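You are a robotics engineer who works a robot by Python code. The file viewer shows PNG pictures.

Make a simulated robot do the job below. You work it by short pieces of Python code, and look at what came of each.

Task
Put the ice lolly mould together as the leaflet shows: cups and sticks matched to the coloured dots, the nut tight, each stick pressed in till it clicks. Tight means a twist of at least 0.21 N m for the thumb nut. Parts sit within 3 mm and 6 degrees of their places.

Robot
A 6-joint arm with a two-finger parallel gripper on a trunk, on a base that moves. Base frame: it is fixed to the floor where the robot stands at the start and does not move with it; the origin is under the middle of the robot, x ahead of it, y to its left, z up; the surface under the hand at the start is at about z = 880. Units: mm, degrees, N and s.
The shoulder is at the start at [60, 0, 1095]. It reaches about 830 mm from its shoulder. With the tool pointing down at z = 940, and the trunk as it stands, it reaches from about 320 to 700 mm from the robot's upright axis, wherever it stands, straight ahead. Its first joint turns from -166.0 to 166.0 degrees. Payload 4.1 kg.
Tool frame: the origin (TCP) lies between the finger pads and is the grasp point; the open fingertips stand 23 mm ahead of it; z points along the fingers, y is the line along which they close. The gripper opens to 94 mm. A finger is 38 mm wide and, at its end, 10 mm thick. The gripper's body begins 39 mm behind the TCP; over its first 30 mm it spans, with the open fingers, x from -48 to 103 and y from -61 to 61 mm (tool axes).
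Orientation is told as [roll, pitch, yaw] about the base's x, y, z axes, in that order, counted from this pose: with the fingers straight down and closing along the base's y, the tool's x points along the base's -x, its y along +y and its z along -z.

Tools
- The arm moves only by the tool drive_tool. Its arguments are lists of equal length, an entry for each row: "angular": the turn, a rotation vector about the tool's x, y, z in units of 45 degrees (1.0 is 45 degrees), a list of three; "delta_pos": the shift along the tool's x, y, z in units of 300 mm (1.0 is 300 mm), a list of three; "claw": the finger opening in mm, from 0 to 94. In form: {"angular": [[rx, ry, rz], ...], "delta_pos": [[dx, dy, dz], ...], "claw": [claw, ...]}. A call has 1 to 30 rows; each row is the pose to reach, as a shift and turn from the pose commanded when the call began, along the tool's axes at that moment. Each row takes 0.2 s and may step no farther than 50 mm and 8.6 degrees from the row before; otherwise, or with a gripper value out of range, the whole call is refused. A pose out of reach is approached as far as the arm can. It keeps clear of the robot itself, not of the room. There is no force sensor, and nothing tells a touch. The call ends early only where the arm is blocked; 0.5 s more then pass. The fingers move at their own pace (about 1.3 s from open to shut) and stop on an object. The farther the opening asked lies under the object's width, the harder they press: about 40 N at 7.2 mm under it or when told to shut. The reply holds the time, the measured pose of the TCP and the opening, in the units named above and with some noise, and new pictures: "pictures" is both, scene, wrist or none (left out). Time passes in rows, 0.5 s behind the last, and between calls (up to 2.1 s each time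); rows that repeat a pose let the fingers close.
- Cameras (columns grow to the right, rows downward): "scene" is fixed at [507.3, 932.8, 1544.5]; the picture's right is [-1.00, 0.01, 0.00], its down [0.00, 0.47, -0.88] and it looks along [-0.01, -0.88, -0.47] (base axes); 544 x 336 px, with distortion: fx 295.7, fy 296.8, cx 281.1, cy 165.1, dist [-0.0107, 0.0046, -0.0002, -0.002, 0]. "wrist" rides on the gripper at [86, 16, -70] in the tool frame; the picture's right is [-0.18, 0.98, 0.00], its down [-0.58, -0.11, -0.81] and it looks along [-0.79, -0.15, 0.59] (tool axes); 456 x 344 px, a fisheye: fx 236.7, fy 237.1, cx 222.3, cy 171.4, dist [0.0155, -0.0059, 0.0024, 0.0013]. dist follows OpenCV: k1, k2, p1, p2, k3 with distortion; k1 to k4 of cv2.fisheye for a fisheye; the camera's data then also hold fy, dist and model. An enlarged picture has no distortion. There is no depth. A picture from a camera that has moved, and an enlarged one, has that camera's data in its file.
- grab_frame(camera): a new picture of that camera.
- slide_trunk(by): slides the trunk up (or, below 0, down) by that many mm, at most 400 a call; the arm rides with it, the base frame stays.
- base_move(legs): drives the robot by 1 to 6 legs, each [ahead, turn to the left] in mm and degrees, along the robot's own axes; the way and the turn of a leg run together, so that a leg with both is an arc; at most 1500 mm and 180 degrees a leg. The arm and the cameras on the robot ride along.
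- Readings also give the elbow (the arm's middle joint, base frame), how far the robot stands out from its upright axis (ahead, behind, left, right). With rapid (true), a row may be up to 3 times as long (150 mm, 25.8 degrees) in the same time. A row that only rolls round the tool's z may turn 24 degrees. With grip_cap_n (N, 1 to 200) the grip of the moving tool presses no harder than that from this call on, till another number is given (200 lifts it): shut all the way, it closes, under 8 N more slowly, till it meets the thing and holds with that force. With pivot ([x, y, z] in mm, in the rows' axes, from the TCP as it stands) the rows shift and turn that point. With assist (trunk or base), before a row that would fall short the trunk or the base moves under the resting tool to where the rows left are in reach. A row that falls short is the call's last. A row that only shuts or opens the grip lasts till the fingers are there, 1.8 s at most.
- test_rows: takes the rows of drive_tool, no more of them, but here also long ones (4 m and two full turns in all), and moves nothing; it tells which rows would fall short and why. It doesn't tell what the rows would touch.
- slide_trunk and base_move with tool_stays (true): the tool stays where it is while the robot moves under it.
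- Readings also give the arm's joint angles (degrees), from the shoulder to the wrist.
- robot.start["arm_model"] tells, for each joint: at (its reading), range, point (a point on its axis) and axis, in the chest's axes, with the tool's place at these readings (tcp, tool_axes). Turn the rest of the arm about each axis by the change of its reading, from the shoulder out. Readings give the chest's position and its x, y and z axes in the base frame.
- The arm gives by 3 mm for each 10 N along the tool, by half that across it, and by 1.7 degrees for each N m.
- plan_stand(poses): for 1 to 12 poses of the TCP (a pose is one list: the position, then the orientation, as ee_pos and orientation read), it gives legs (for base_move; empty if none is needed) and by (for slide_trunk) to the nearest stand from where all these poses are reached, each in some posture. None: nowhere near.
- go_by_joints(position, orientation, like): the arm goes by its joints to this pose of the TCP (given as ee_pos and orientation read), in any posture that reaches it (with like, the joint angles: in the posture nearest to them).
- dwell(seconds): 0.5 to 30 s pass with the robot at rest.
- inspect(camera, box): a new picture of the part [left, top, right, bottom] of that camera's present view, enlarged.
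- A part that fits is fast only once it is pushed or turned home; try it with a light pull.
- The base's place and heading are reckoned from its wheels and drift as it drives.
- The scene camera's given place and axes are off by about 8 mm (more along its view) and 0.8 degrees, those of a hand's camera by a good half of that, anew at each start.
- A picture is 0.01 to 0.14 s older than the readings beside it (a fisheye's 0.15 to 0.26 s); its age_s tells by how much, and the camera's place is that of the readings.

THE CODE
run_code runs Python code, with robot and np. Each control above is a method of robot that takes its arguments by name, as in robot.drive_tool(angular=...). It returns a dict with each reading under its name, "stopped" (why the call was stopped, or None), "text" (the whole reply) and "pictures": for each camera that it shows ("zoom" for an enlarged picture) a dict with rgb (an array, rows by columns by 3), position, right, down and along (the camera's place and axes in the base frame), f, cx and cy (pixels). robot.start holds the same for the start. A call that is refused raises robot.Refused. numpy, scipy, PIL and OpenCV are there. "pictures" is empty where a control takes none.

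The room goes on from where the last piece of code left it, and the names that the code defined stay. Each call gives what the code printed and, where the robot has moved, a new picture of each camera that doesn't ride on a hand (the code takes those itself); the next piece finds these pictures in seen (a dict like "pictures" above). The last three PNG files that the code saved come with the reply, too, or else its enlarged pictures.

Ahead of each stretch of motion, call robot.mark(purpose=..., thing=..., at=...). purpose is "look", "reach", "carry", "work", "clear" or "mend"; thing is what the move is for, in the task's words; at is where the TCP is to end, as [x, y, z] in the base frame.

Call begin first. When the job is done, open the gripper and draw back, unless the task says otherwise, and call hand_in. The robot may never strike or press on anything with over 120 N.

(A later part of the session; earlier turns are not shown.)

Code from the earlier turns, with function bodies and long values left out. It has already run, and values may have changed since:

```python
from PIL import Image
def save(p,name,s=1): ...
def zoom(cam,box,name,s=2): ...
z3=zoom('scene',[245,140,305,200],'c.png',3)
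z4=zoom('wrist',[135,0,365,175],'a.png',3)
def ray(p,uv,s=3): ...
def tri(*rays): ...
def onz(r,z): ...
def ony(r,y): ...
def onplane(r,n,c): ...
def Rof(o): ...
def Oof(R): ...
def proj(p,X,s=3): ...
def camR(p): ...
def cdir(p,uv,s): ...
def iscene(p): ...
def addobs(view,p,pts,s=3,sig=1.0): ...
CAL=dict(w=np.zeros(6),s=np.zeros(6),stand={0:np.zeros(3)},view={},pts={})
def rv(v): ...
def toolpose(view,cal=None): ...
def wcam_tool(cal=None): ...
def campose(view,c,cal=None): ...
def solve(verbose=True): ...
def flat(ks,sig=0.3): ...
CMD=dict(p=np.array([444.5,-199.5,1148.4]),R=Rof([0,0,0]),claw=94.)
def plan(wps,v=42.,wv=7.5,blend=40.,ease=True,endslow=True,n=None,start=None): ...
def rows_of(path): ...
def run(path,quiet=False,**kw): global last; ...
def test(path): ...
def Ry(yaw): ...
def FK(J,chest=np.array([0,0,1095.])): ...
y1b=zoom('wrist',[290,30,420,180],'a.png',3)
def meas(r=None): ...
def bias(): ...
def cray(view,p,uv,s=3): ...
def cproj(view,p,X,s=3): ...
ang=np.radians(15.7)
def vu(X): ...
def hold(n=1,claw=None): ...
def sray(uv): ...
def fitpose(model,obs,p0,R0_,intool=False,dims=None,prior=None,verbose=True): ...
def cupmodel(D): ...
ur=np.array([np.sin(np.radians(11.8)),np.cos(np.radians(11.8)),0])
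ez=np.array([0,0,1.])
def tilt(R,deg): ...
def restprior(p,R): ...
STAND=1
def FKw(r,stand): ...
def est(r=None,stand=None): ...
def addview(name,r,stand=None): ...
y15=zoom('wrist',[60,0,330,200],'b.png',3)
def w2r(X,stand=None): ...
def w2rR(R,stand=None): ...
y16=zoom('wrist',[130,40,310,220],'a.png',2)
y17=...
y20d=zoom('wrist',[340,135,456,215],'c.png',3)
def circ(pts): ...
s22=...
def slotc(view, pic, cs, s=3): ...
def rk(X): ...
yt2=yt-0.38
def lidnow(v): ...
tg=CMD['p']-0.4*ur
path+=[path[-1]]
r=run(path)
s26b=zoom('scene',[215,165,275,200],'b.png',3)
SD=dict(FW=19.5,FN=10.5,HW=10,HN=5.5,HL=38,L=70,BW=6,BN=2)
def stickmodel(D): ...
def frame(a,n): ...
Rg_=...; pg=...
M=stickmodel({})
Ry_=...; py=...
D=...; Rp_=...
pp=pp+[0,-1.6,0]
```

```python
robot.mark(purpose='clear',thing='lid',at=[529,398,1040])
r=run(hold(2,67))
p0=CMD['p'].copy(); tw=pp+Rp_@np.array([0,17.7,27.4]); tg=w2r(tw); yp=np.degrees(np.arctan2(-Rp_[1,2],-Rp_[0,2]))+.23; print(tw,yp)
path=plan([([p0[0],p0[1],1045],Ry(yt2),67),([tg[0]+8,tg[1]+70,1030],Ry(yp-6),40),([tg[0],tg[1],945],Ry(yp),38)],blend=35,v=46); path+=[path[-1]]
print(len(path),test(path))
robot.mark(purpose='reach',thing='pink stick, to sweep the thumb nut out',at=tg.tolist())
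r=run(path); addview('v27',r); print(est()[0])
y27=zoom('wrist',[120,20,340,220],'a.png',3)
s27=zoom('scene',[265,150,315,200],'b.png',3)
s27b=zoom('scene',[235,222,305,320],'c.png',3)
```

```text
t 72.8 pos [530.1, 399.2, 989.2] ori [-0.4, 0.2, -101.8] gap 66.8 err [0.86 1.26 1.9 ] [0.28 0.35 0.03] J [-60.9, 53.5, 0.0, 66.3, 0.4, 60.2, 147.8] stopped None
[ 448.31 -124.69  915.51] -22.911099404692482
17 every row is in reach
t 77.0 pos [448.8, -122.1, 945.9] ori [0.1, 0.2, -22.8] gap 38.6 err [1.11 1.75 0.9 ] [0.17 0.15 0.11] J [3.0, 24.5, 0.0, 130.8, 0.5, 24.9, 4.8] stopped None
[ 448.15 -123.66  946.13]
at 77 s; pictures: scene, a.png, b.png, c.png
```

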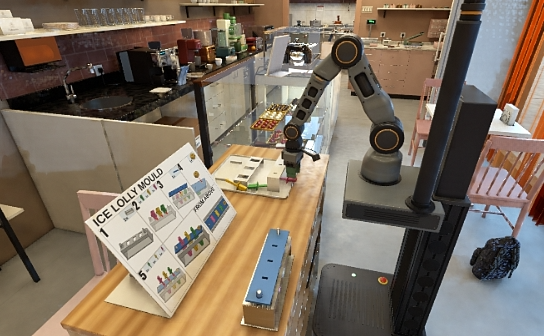

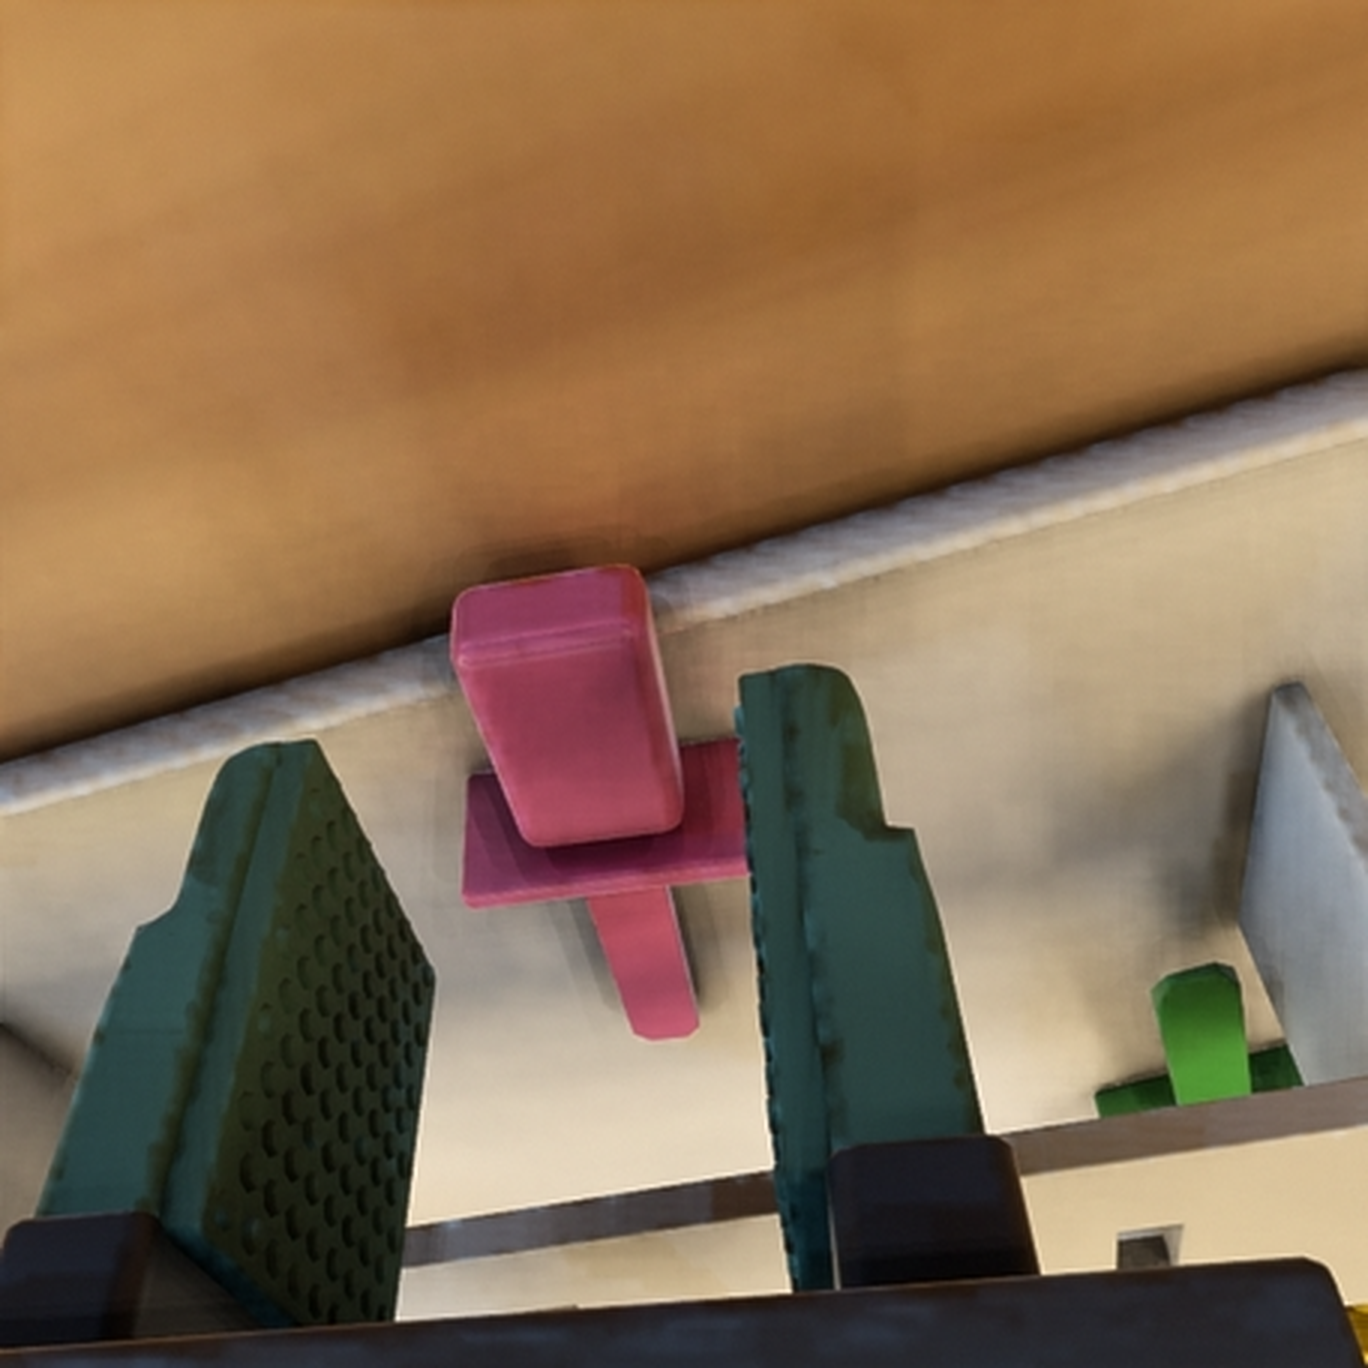

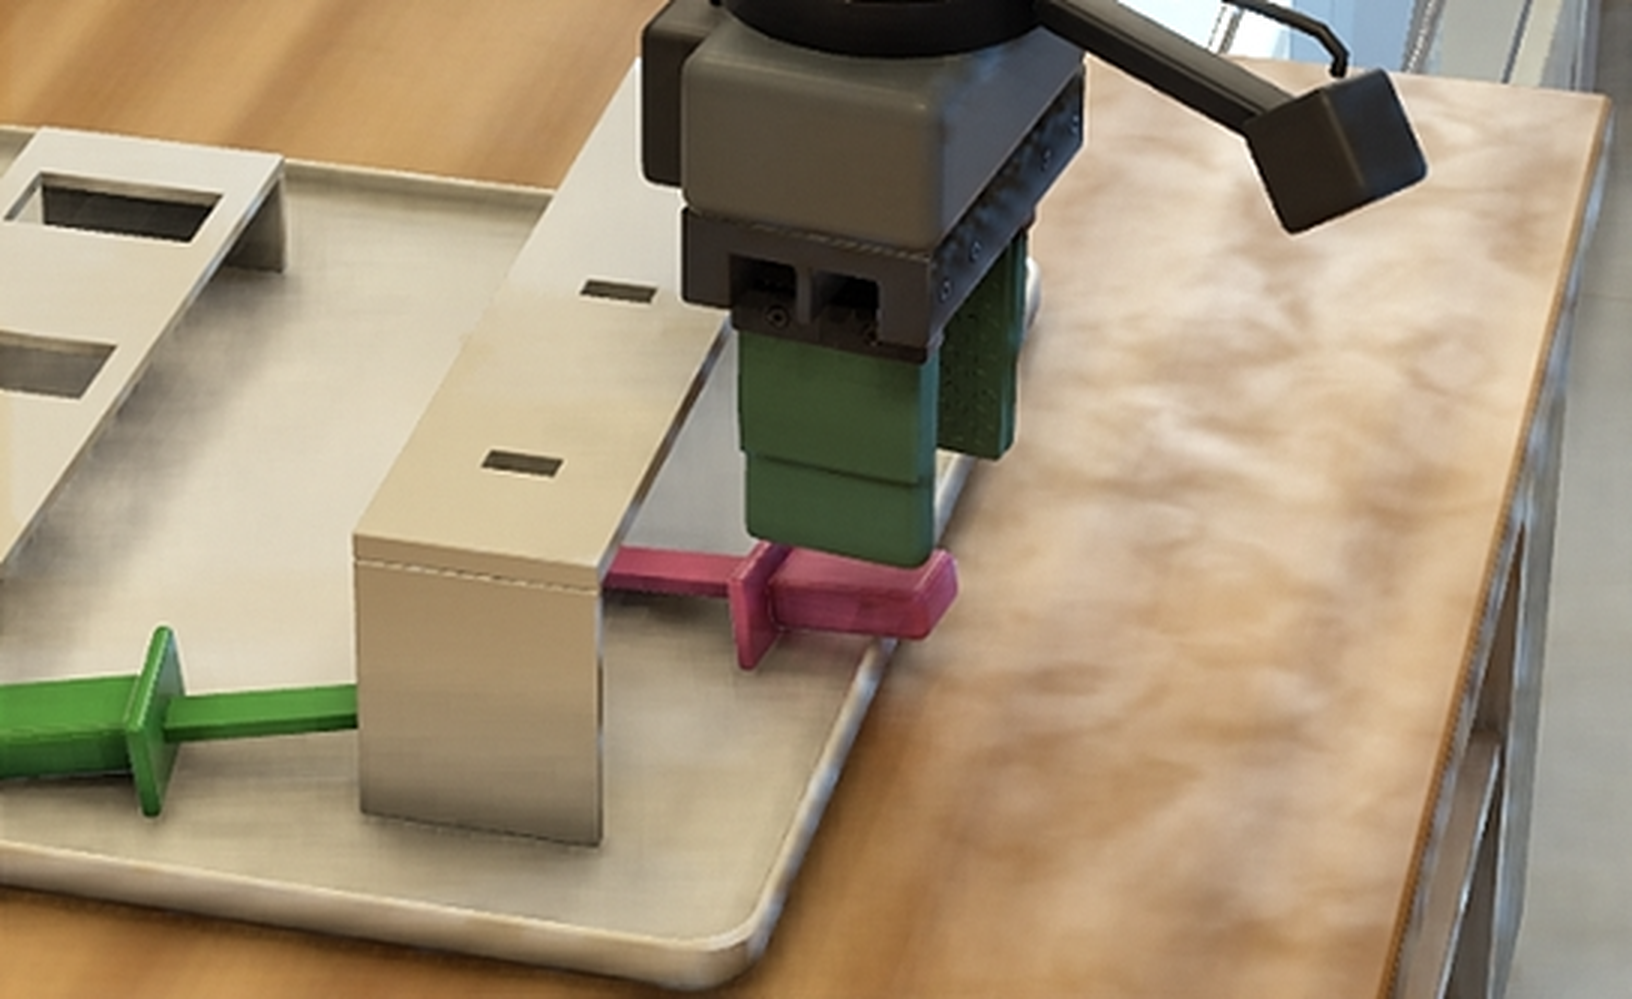

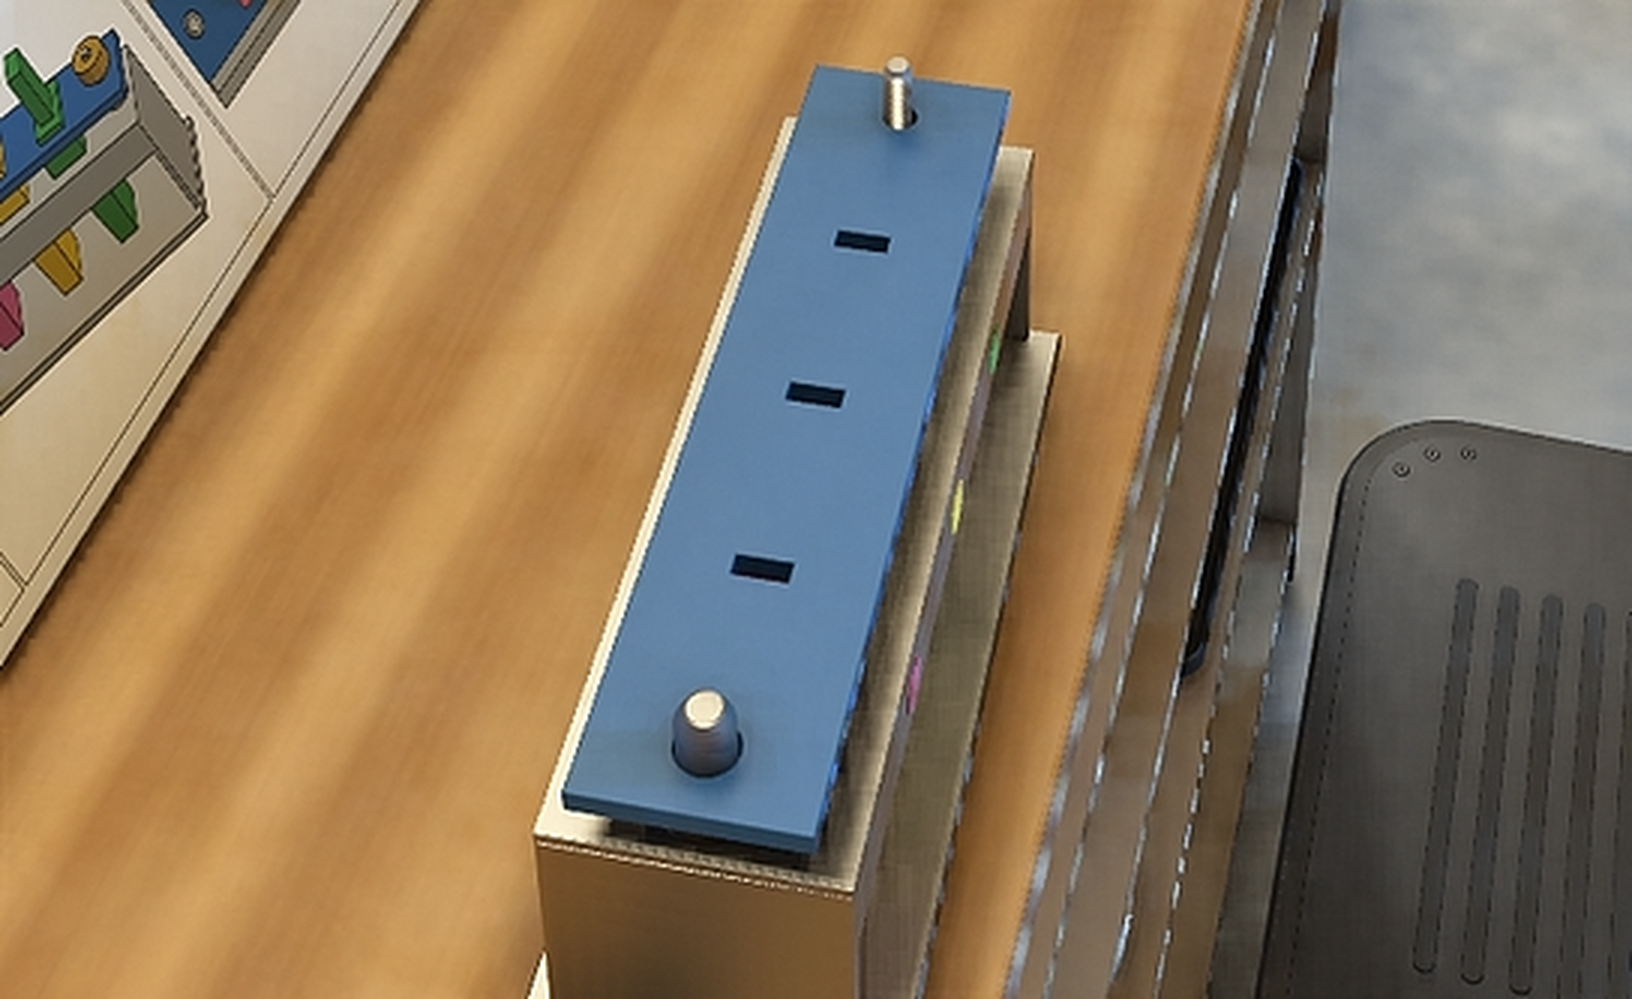

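```python
pp,Rp_,D=fitpose(stickmodel,[('v27',y27,{'h++':(460,659),'h-+':(631,634),'h+-':(460,600),'h--':(631,572),'f++':(469,900),'f+-':(472,780),'tip+':(645,1039),'tip-':(686,1036)},3),('v27',s27,{'f-+':(736,578),'f--':(746,662),'h-+':(922,598),'h--':(926,632),'h++':(950,555)},3)],pp,Rp_)
print(Rp_)
for z in (888,890,892,894): print(z,'inner',[vu(onz(cray('v27',y27,u),z))[0].round(1) for u in [(0,815),(1000,540)]],[vu(onz(cray('v27',s27,u),z))[0].round(1) for u in [(765,900),(850,680)]])
tw=pp+Rp_@np.array([0,17.7,27.4]); yp=np.degrees(np.arctan2(-Rp_[1,2],-Rp_[0,2]))+.23; print(tw,w2r(tw),yp)
for k,u in {'Sg':(862,241),'Sy':(815,394),'Sp':(763,568)}.items(): print(k,[rk(onz(cray('v27',s27b,u),z)) for z in (976,977,978)])
```

```text
fit p [ 470.73 -134.37  896.09] +- [0.2  0.25 0.27] [0.59 0.35 0.26] res [0.8, 0.6, 1.0, 0.6, 0.4, 0.5, 0.9, 0.6, 0.5, 0.6, 0.8, 0.7, 0.2] {}
[[-0.4   0.12 -0.91]
 [-0.92 -0.05  0.4 ]
 [ 0.    0.99  0.12]]
888 inner [np.float64(467.9), np.float64(467.6)] [np.float64(464.2), np.float64(466.8)]
890 inner [np.float64(466.6), np.float64(466.2)] [np.float64(463.5), np.float64(466.1)]
892 inner [np.float64(465.2), np.float64(464.9)] [np.float64(462.8), np.float64(465.4)]
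894 inner [np.float64(463.8), np.float64(463.5)] [np.float64(462.1), np.float64(464.7)]
[ 447.89 -124.21  917.04] [ 447.27 -123.37  917.04] -23.550560741342363
Sg [array([ -0.29, -54.2 , 976.  ]), array([ -0.52, -53.19, 977.  ]), array([ -0.76, -52.17, 978.  ])]
Sy [array([ -0.2 ,  -0.12, 976.  ]), array([ -0.43,   0.8 , 977.  ]), array([ -0.67,   1.72, 978.  ])]
Sp [array([ -0.44,  54.09, 976.  ]), array([ -0.68,  54.92, 977.  ]), array([ -0.91,  55.75, 978.  ])]
at 77 s; pictures: none, as the robot has not moved
```

```python
tg=w2r(tw)+[-0.5,0,1.2]
path=plan([(tg,Ry(yp),33)],v=13); path+=[path[-1]]
r=run(path); addview('v28',r); print(est()[0],tg)
y28=zoom('wrist',[120,40,320,230],'a.png',2)
if abs(est()[0]-tg).max()<2.6:
    r=run(hold(2,15)); addview('v29',r)
    y29=zoom('wrist',[120,40,320,230],'b.png',3)
    s29=zoom('scene',[265,150,315,200],'c.png',2)
```

```text
t 78.1 pos [446.6, -122.7, 918.3] ori [0.2, 0.3, -23.2] gap 33.6 err [-0.17  0.67  0.06] [0.3  0.2  0.35] J [2.9, 29.2, 0.0, 130.5, 0.6, 20.6, 5.3] stopped None
[ 446.44 -123.26  919.09] [ 446.77 -123.37  918.24]
t 79.5 pos [447.2, -122.8, 919.6] ori [0.2, 0.2, -23.2] gap 20.9 err [0.43 0.57 1.36] [0.26 0.1  0.35] J [2.9, 29.2, 0.0, 130.5, 0.6, 20.6, 5.3] stopped None
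at 80 s; pictures: scene, a.png, b.png, c.png
```

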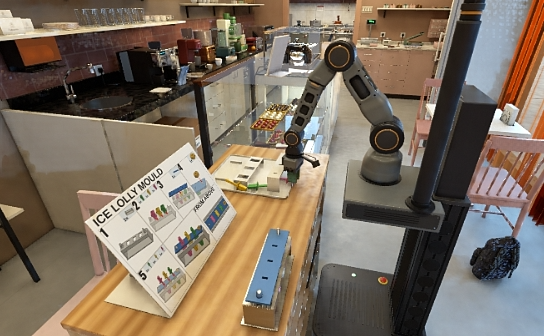

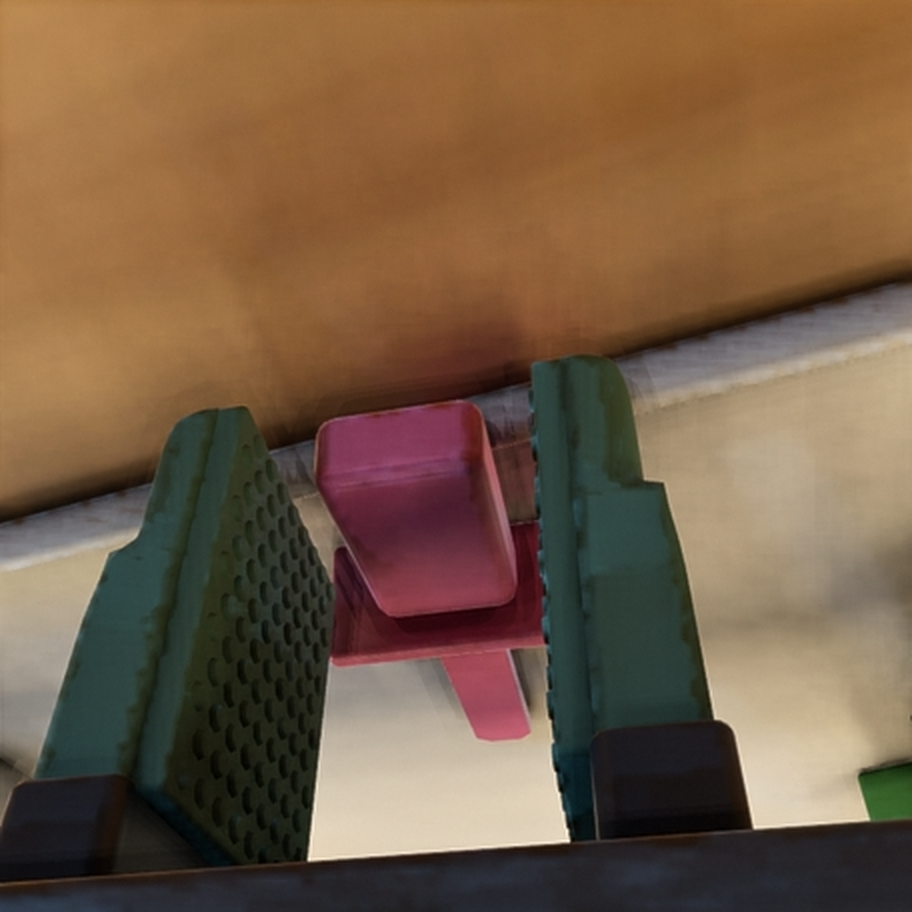

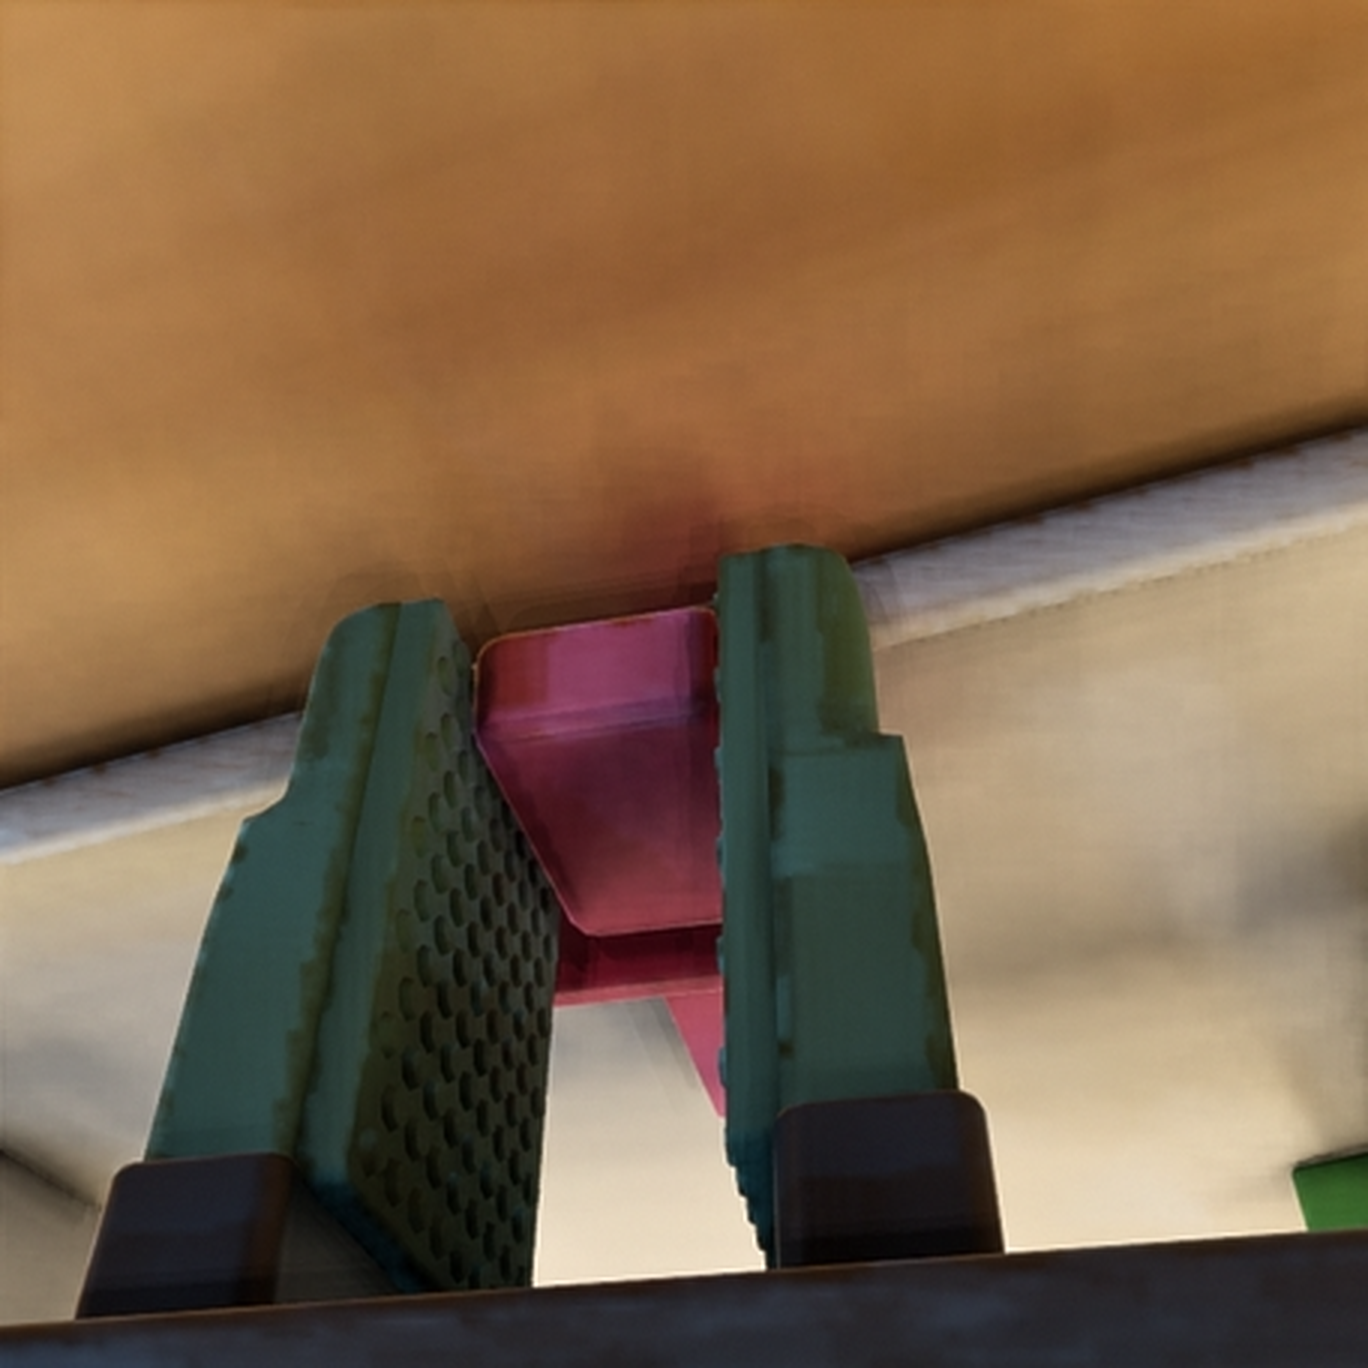

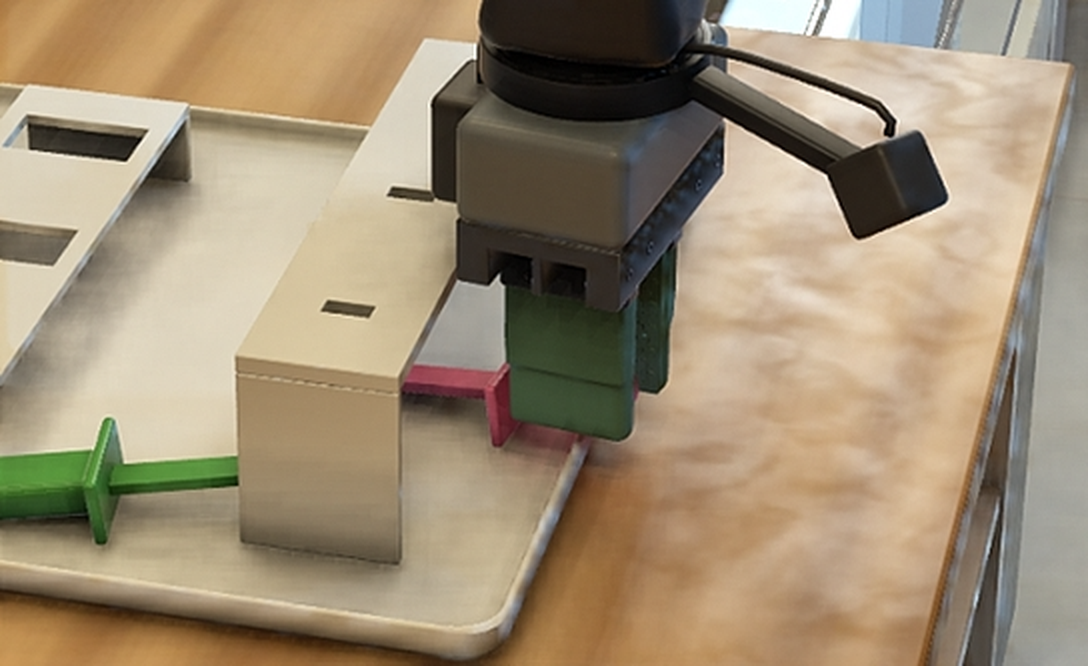

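```python
ev=np.array([np.cos(ang),-np.sin(ang),0]); eu=np.array([np.sin(ang),np.cos(ang),0])
def W(v,u,z): return v*ev+u*eu+z*ez
tp,tR=toolpose('v29'); ps_t=tR.T@(pp-tp); Rs_t=tR.T@Rp_; print(ps_t,Rs_t)
ps_t[1]=0; Rs_t=frame([Rs_t[0,2],0,Rs_t[2,2]],[Rs_t[0,1],0,Rs_t[2,1]])
def boxpts(lo,hi,st=2.5):
    g=[np.linspace(lo[i],hi[i],max(2,int(np.ceil((hi[i]-lo[i])/st))+1)) for i in range(3)]
    X=np.stack(np.meshgrid(*g),-1).reshape(-1,3); m=np.zeros(len(X),bool)
    for i in range(3): m|=(X[:,i]==lo[i])|(X[:,i]==hi[i])
    return X[m]
STK={'blade':np.vstack([boxpts((-5.5,-2,-53),(5.5,2,0),1.5),boxpts((-3,-.5,-60),(3,.5,-53),1.5)]),'flange':boxpts((-20,-11,0),(20,11,3)),'handle':boxpts((-10.5,-6,3),(10.5,6,39))}
def handpts(gap):
    g=gap/2; F=[]
    for s in (1,-1):
        for lo,hi in (((-19,g,8),(19,g+10,23)),((-19,g,-39),(19,g+14.5,8))):
            X=boxpts(lo,hi); X[:,1]*=s; F.append(X)
    return {'finger':np.vstack(F),'body':np.vstack([boxpts((-27,-48,-100),(27,48,-39),5),boxpts((-48,-17,-98),(-27,17,-52),5),boxpts((-45,-45,-225),(45,45,-100),10)]),'cam':boxpts((72,4,-98),(104,36,-62),5)}
TRAYB={'lowtop':((638,-128.5,909.8),(697.7,91.5,913.3)),'lowleg+':((638,88,880),(697.7,91.5,910)),'lowleg-':((638,-128.5,880),(697.7,-125,910)),'talltop':((501.5,-129,945),(553,91,949.4)),'tallleg+':((501.5,88,880),(553,91,946)),'tallleg-':((501.5,-129,880),(553,-126,946)),
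'bar+':((730,56,880),(803,67,895)),'bar-':((728,-103.5,880),(803,-93.5,895)),'floor':((460,-168,870),(826,134,883.4)),'rim+u':((460,126,880),(826,134,893)),'rim+v':((818,-168,880),(826,134,893)),'rim-v':((458,-168,880),(466,134,893)),'table':((345,-300,800),(860,700,880))}
def bdist(X,lo,hi):
    q=np.maximum(np.array(lo)-X,X-np.array(hi)); return np.linalg.norm(np.maximum(q,0),axis=1)+np.minimum(q.max(1),0)
def clearance(poses,gap,held=None,boxes=None,tovu=None,lim=8,extra=None):
    """poses in world"""
    parts=handpts(gap)
    if held is not None: parts.update({k:held[0]+X@held[1].T for k,X in STK.items()})
    out={}
    for i,(p,R) in enumerate(poses):
        for k,X in parts.items():
            Xw=p+X@R.T; Xv=tovu(Xw) if tovu else np.c_[Xw@ev,Xw@eu,Xw[:,2]]
            for b,(lo,hi) in (boxes or TRAYB).items():
                d=bdist(Xv,lo,hi).min()
                if d<lim and d<out.get((k,b),(99,))[0]: out[(k,b)]=(round(float(d),1),i)
            for nm,(sp,sR) in (extra or {}).items():
                Xs=(Xw-sp)@sR; d=min(bdist(Xs,lo,hi).min() for lo,hi in(((-5.5,-2,-60),(5.5,2,0)),((-20,-11,0),(20,11,3)),((-10.5,-6,3),(10.5,6,39))))
                if d<lim and d<out.get((k,nm),(99,))[0]: out[(k,nm)]=(round(float(d),1),i)
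    return out
def r2w(p,R):
    s=CAL['stand'][STAND]; Rz=rv([0,0,s[2]]); return Rz@p+[s[0],s[1],0],Rz@R
def toolfor(ps,Rs,held): R=Rs@held[1].T; return ps-R@held[0],R
def sweep_pose(Nv,Nu,phi,side=0,back=0,up=0,pitch=19,s=45):
    f=np.radians(phi); pt=np.radians(pitch); d=-np.sin(f)*ev-np.cos(f)*eu; n=np.cos(f)*ev-np.sin(f)*eu
    a=-d*np.cos(pt)+ez*np.sin(pt); Rs=frame(a,ez); C=W(Nv,Nu,890.5+up)-(20+side)*n-back*d
    return toolfor(C+s*a,Rs,(ps_t,Rs_t))
SW=[]; Nv,Nu=681.2,6.3
while Nv<725:
    phi=float(np.interp(Nv,[681,690,700,708],[66,56,46,40])); SW.append((Nv,Nu,phi)); Nv+=4.*np.cos(np.radians(phi)); Nu-=4.*np.sin(np.radians(phi))
print(len(SW),SW[-1])
ent=[sweep_pose(681.2,6.3,70,7,b,u_) for b,u_ in((50,40),(50,8),(48,0),(30,0),(15,0),(0,0))]
sw=[sweep_pose(*q) for q in SW]
print(clearance(ent+sw,21,(ps_t,Rs_t),extra={'yellow':(py,Ry_)}))
p0=CMD['p'].copy()
path=plan([(p0+W(-8,0,16),Ry(yp-8),15),(p0+W(-24,0,30),Ry(yp-62),15),(p0+W(-20,0,95),Ry(yp-90),15),(w2r(ent[0][0])+W(-40,0,55),w2rR(ent[0][1]),15),(w2r(ent[1][0]),w2rR(ent[1][1]),15)],blend=20,v=42,wv=8.2); path+=[path[-1]]
print(len(path),test(path),clearance([r2w(p,R) for p,R,c in path],21,(ps_t,Rs_t),extra={'yellow':(py,Ry_),'green':(pg,Rg_)}))
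print(test([(w2r(p),w2rR(R),15) for p,R in ent+sw[::2]]))
```

```text
[-25.68  -0.12  23.39] [[ 0.   -0.12  0.99]
 [-1.    0.01  0.01]
 [-0.01 -0.99 -0.12]]
18 (np.float64(724.5127139759833), np.float64(-44.99598672240877), 40.0)
{('blade', 'bar+'): (-0.8, 2), ('flange', 'bar+'): (-0.3, 2), ('blade', 'floor'): (1.7, 2), ('blade', 'table'): (5.1, 2), ('handle', 'bar+'): (5.5, 4), ('blade', 'lowtop'): (6.6, 6), ('flange', 'lowtop'): (2.9, 11)}
24 every row is in reach {('handle', 'rim-v'): (6.0, 0), ('blade', 'lowtop'): (2.7, 21), ('blade', 'bar+'): (5.5, 22), ('flange', 'bar+'): (7.7, 22)}
every row is in reach
at 80 s; pictures: scene
```

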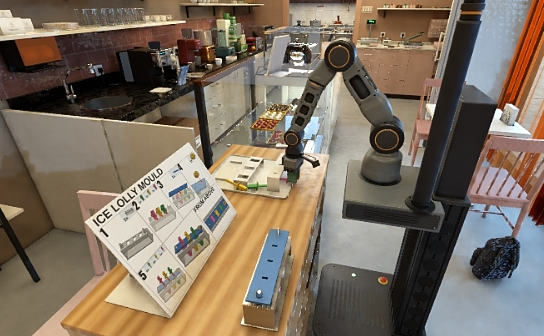

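```python
ent=[sweep_pose(681.2,6.3,f,7,b,u_) for f,b,u_ in((76,55,50),(76,50,14),(74,32,8),(72,16,2),(70,0,0))]
print(clearance(ent+sw,21,(ps_t,Rs_t),extra={'yellow':(py,Ry_)}))
path=plan([(p0+W(-8,0,16),Ry(yp-8),15),(p0+W(-24,0,30),Ry(yp-62),15),(p0+W(-20,0,95),Ry(yp-90),15),(w2r(ent[0][0])+W(-15,0,25),w2rR(ent[0][1]),15),(w2r(ent[1][0]),w2rR(ent[1][1]),15)],blend=20,v=42,wv=8.2); path+=[path[-1]]
cl=clearance([r2w(p,R) for p,R,c in path],21,(ps_t,Rs_t),extra={'yellow':(py,Ry_),'green':(pg,Rg_)}); tt=test(path); print(len(path),tt,cl)
if tt.startswith('every') and min([v[0] for v in cl.values()]+[9])>3:
    robot.mark(purpose='carry',thing='pink stick, to sweep the thumb nut out',at=path[-1][0].tolist())
    r=run(path); addview('v30',r); print(est()[0],path[-1][0])
    w30=robot.grab_frame(camera='wrist')['pictures']['wrist']; save(w30,'a.png',2)
    y30=zoom('wrist',[120,60,340,240],'b.png',3)
    s30=zoom('scene',[208,150,265,200],'c.png',3)
```

```text
{('flange', 'bar+'): (1.8, 3), ('blade', 'floor'): (1.7, 4), ('blade', 'table'): (5.1, 4), ('handle', 'bar+'): (7.5, 3), ('blade', 'lowtop'): (6.6, 5), ('flange', 'lowtop'): (2.9, 10)}
24 every row is in reach {('handle', 'rim-v'): (6.0, 0)}
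t 84.6 pos [772.5, -153.4, 948.9] ori [0.0, 12.1, 178.7] gap 20.9 err [ 2.04 -0.89  1.47] [0.   0.07 0.17] J [-2.6, 66.8, 0.0, 48.8, 2.8, 52.5, 167.8] stopped None
[ 772.17 -153.5   948.9 ] [ 770.46 -152.51  947.43]
at 85 s; pictures: scene, a.png, b.png, c.png
```

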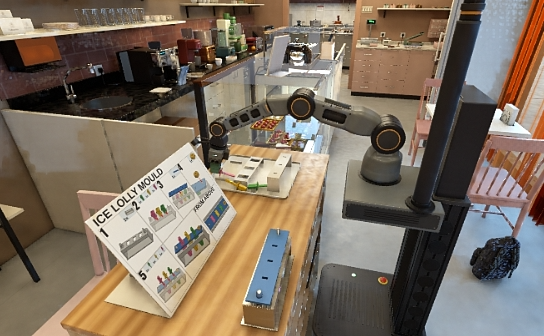

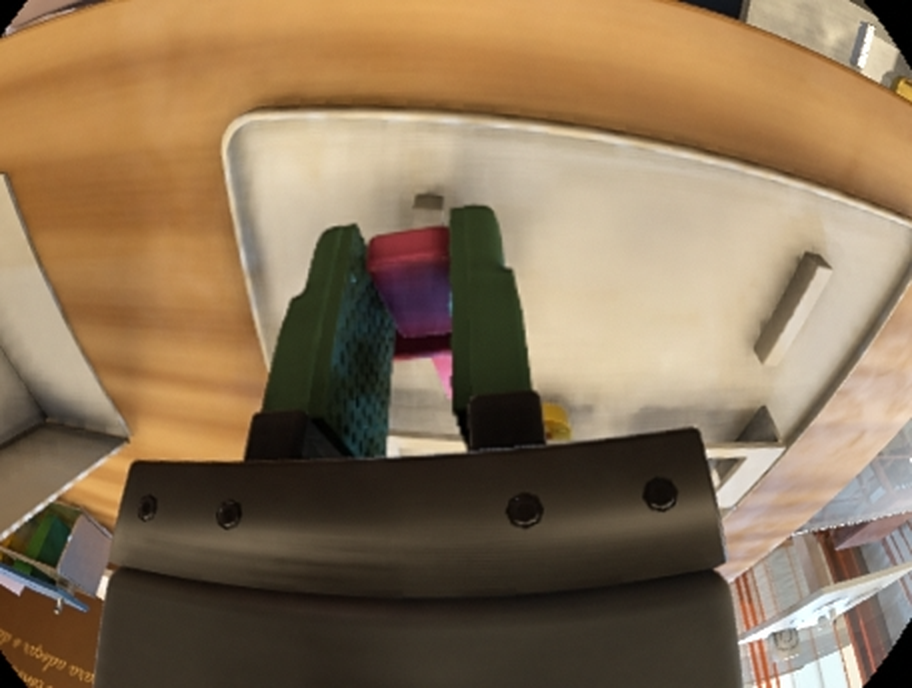

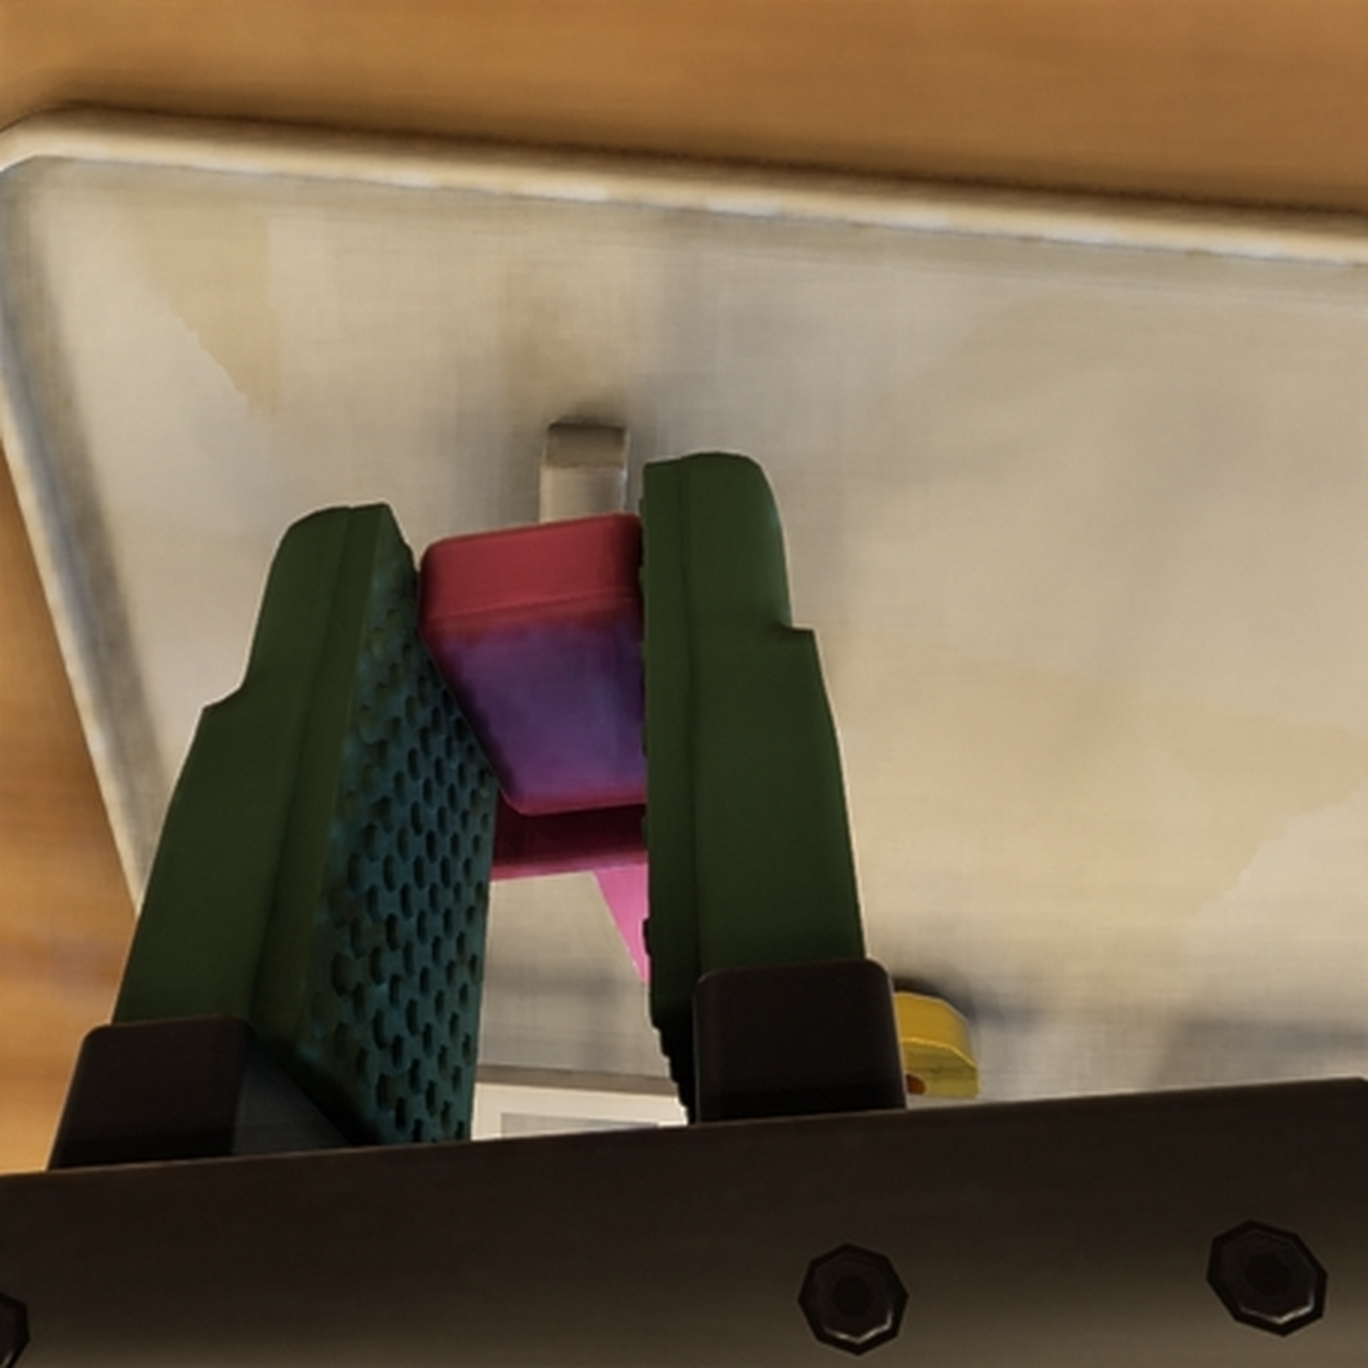

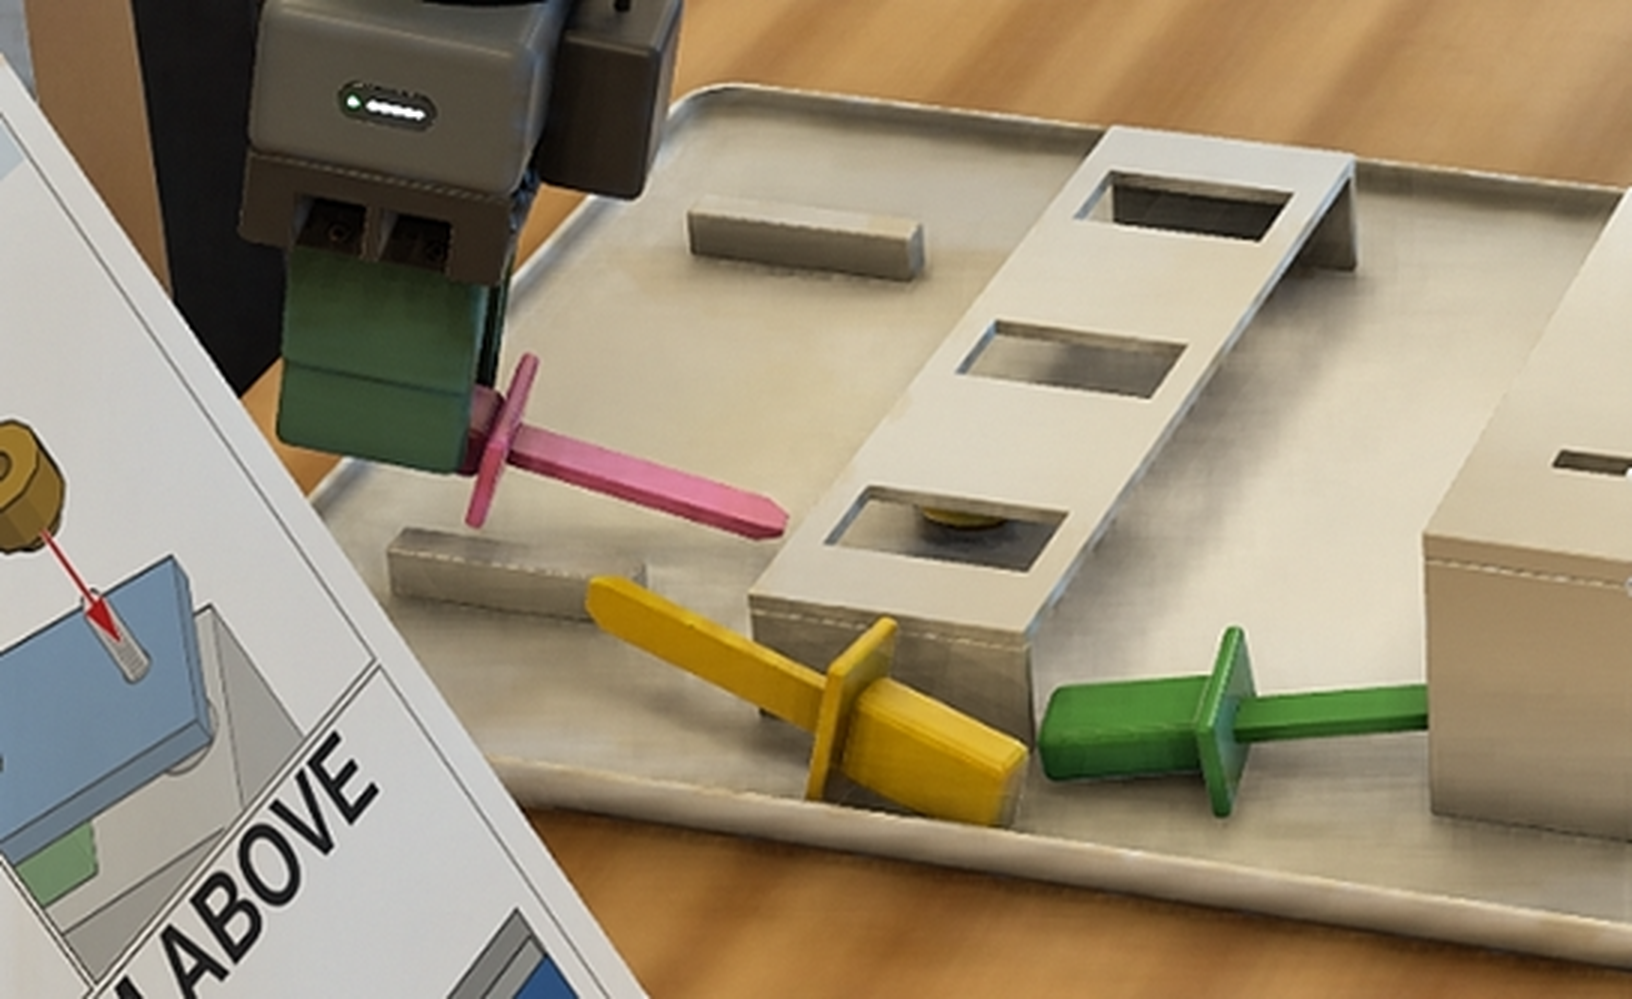

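```python
from PIL import ImageDraw
def boxedges(lo,hi):
    E=[]
    for i in range(3):
        j,k=(i+1)%3,(i+2)%3
        for a in (lo[j],hi[j]):
            for b in (lo[k],hi[k]):
                p=np.zeros(3);q=np.zeros(3);p[i]=lo[i];q[i]=hi[i];p[j]=q[j]=a;p[k]=q[k]=b;E.append((p,q))
    return E
STE=boxedges((-5.5,-2,-53),(5.5,2,0))+boxedges((-20,-11,0),(20,11,3))+boxedges((-10.5,-6,3),(10.5,6,39))+[(np.array([a*5.5,b*2,-53.]),np.array([a*3,0,-60.])) for a in(1,-1) for b in(1,-1)]+[(np.array([-3,0,-60.]),np.array([3,0,-60.]))]
def overlay(view,pic,items,name,s=3,crop=None):
    im=Image.fromarray(np.asarray(pic['rgb']).astype(np.uint8)); im=im.resize((im.width*s,im.height*s),Image.LANCZOS); dr=ImageDraw.Draw(im)
    for E,p,R,col in items:
        for a,b in E:
            A=cproj(view,pic,p+R@a,s);B=cproj(view,pic,p+R@b,s); dr.line([tuple(A),tuple(B)],fill=col,width=1)
    if crop: im=im.crop(crop)
    im.save(name)
tp,tR=toolpose('v30'); Rvu=np.array([ev,eu,ez]).T
TE=sum([boxedges(*TRAYB[k]) for k in('lowtop','bar+','bar-','lowleg+')],[])
NE=[(np.array([681.2+14.6*np.cos(t),6.3+14.6*np.sin(t),z]),np.array([681.2+14.6*np.cos(t+.3),6.3+14.6*np.sin(t+.3),z])) for t in np.arange(0,6.3,.3) for z in(883.4,894)]
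it=[(STE,tp+tR@ps_t,tR@Rs_t,'cyan'),(TE+NE,np.zeros(3),Rvu,'red'),(STE,py,Ry_,'blue'),(STE,pg,Rg_,'white')]
overlay('v30',s30,it,'a.png'); overlay('v30',y30,it[:2],'b.png',2)
print('tip',vu(tp+tR@(ps_t+Rs_t@[0,0,-60])))
```

```text
tip [711.36  40.36 901.16]
at 85 s; pictures: a.png, b.png
```

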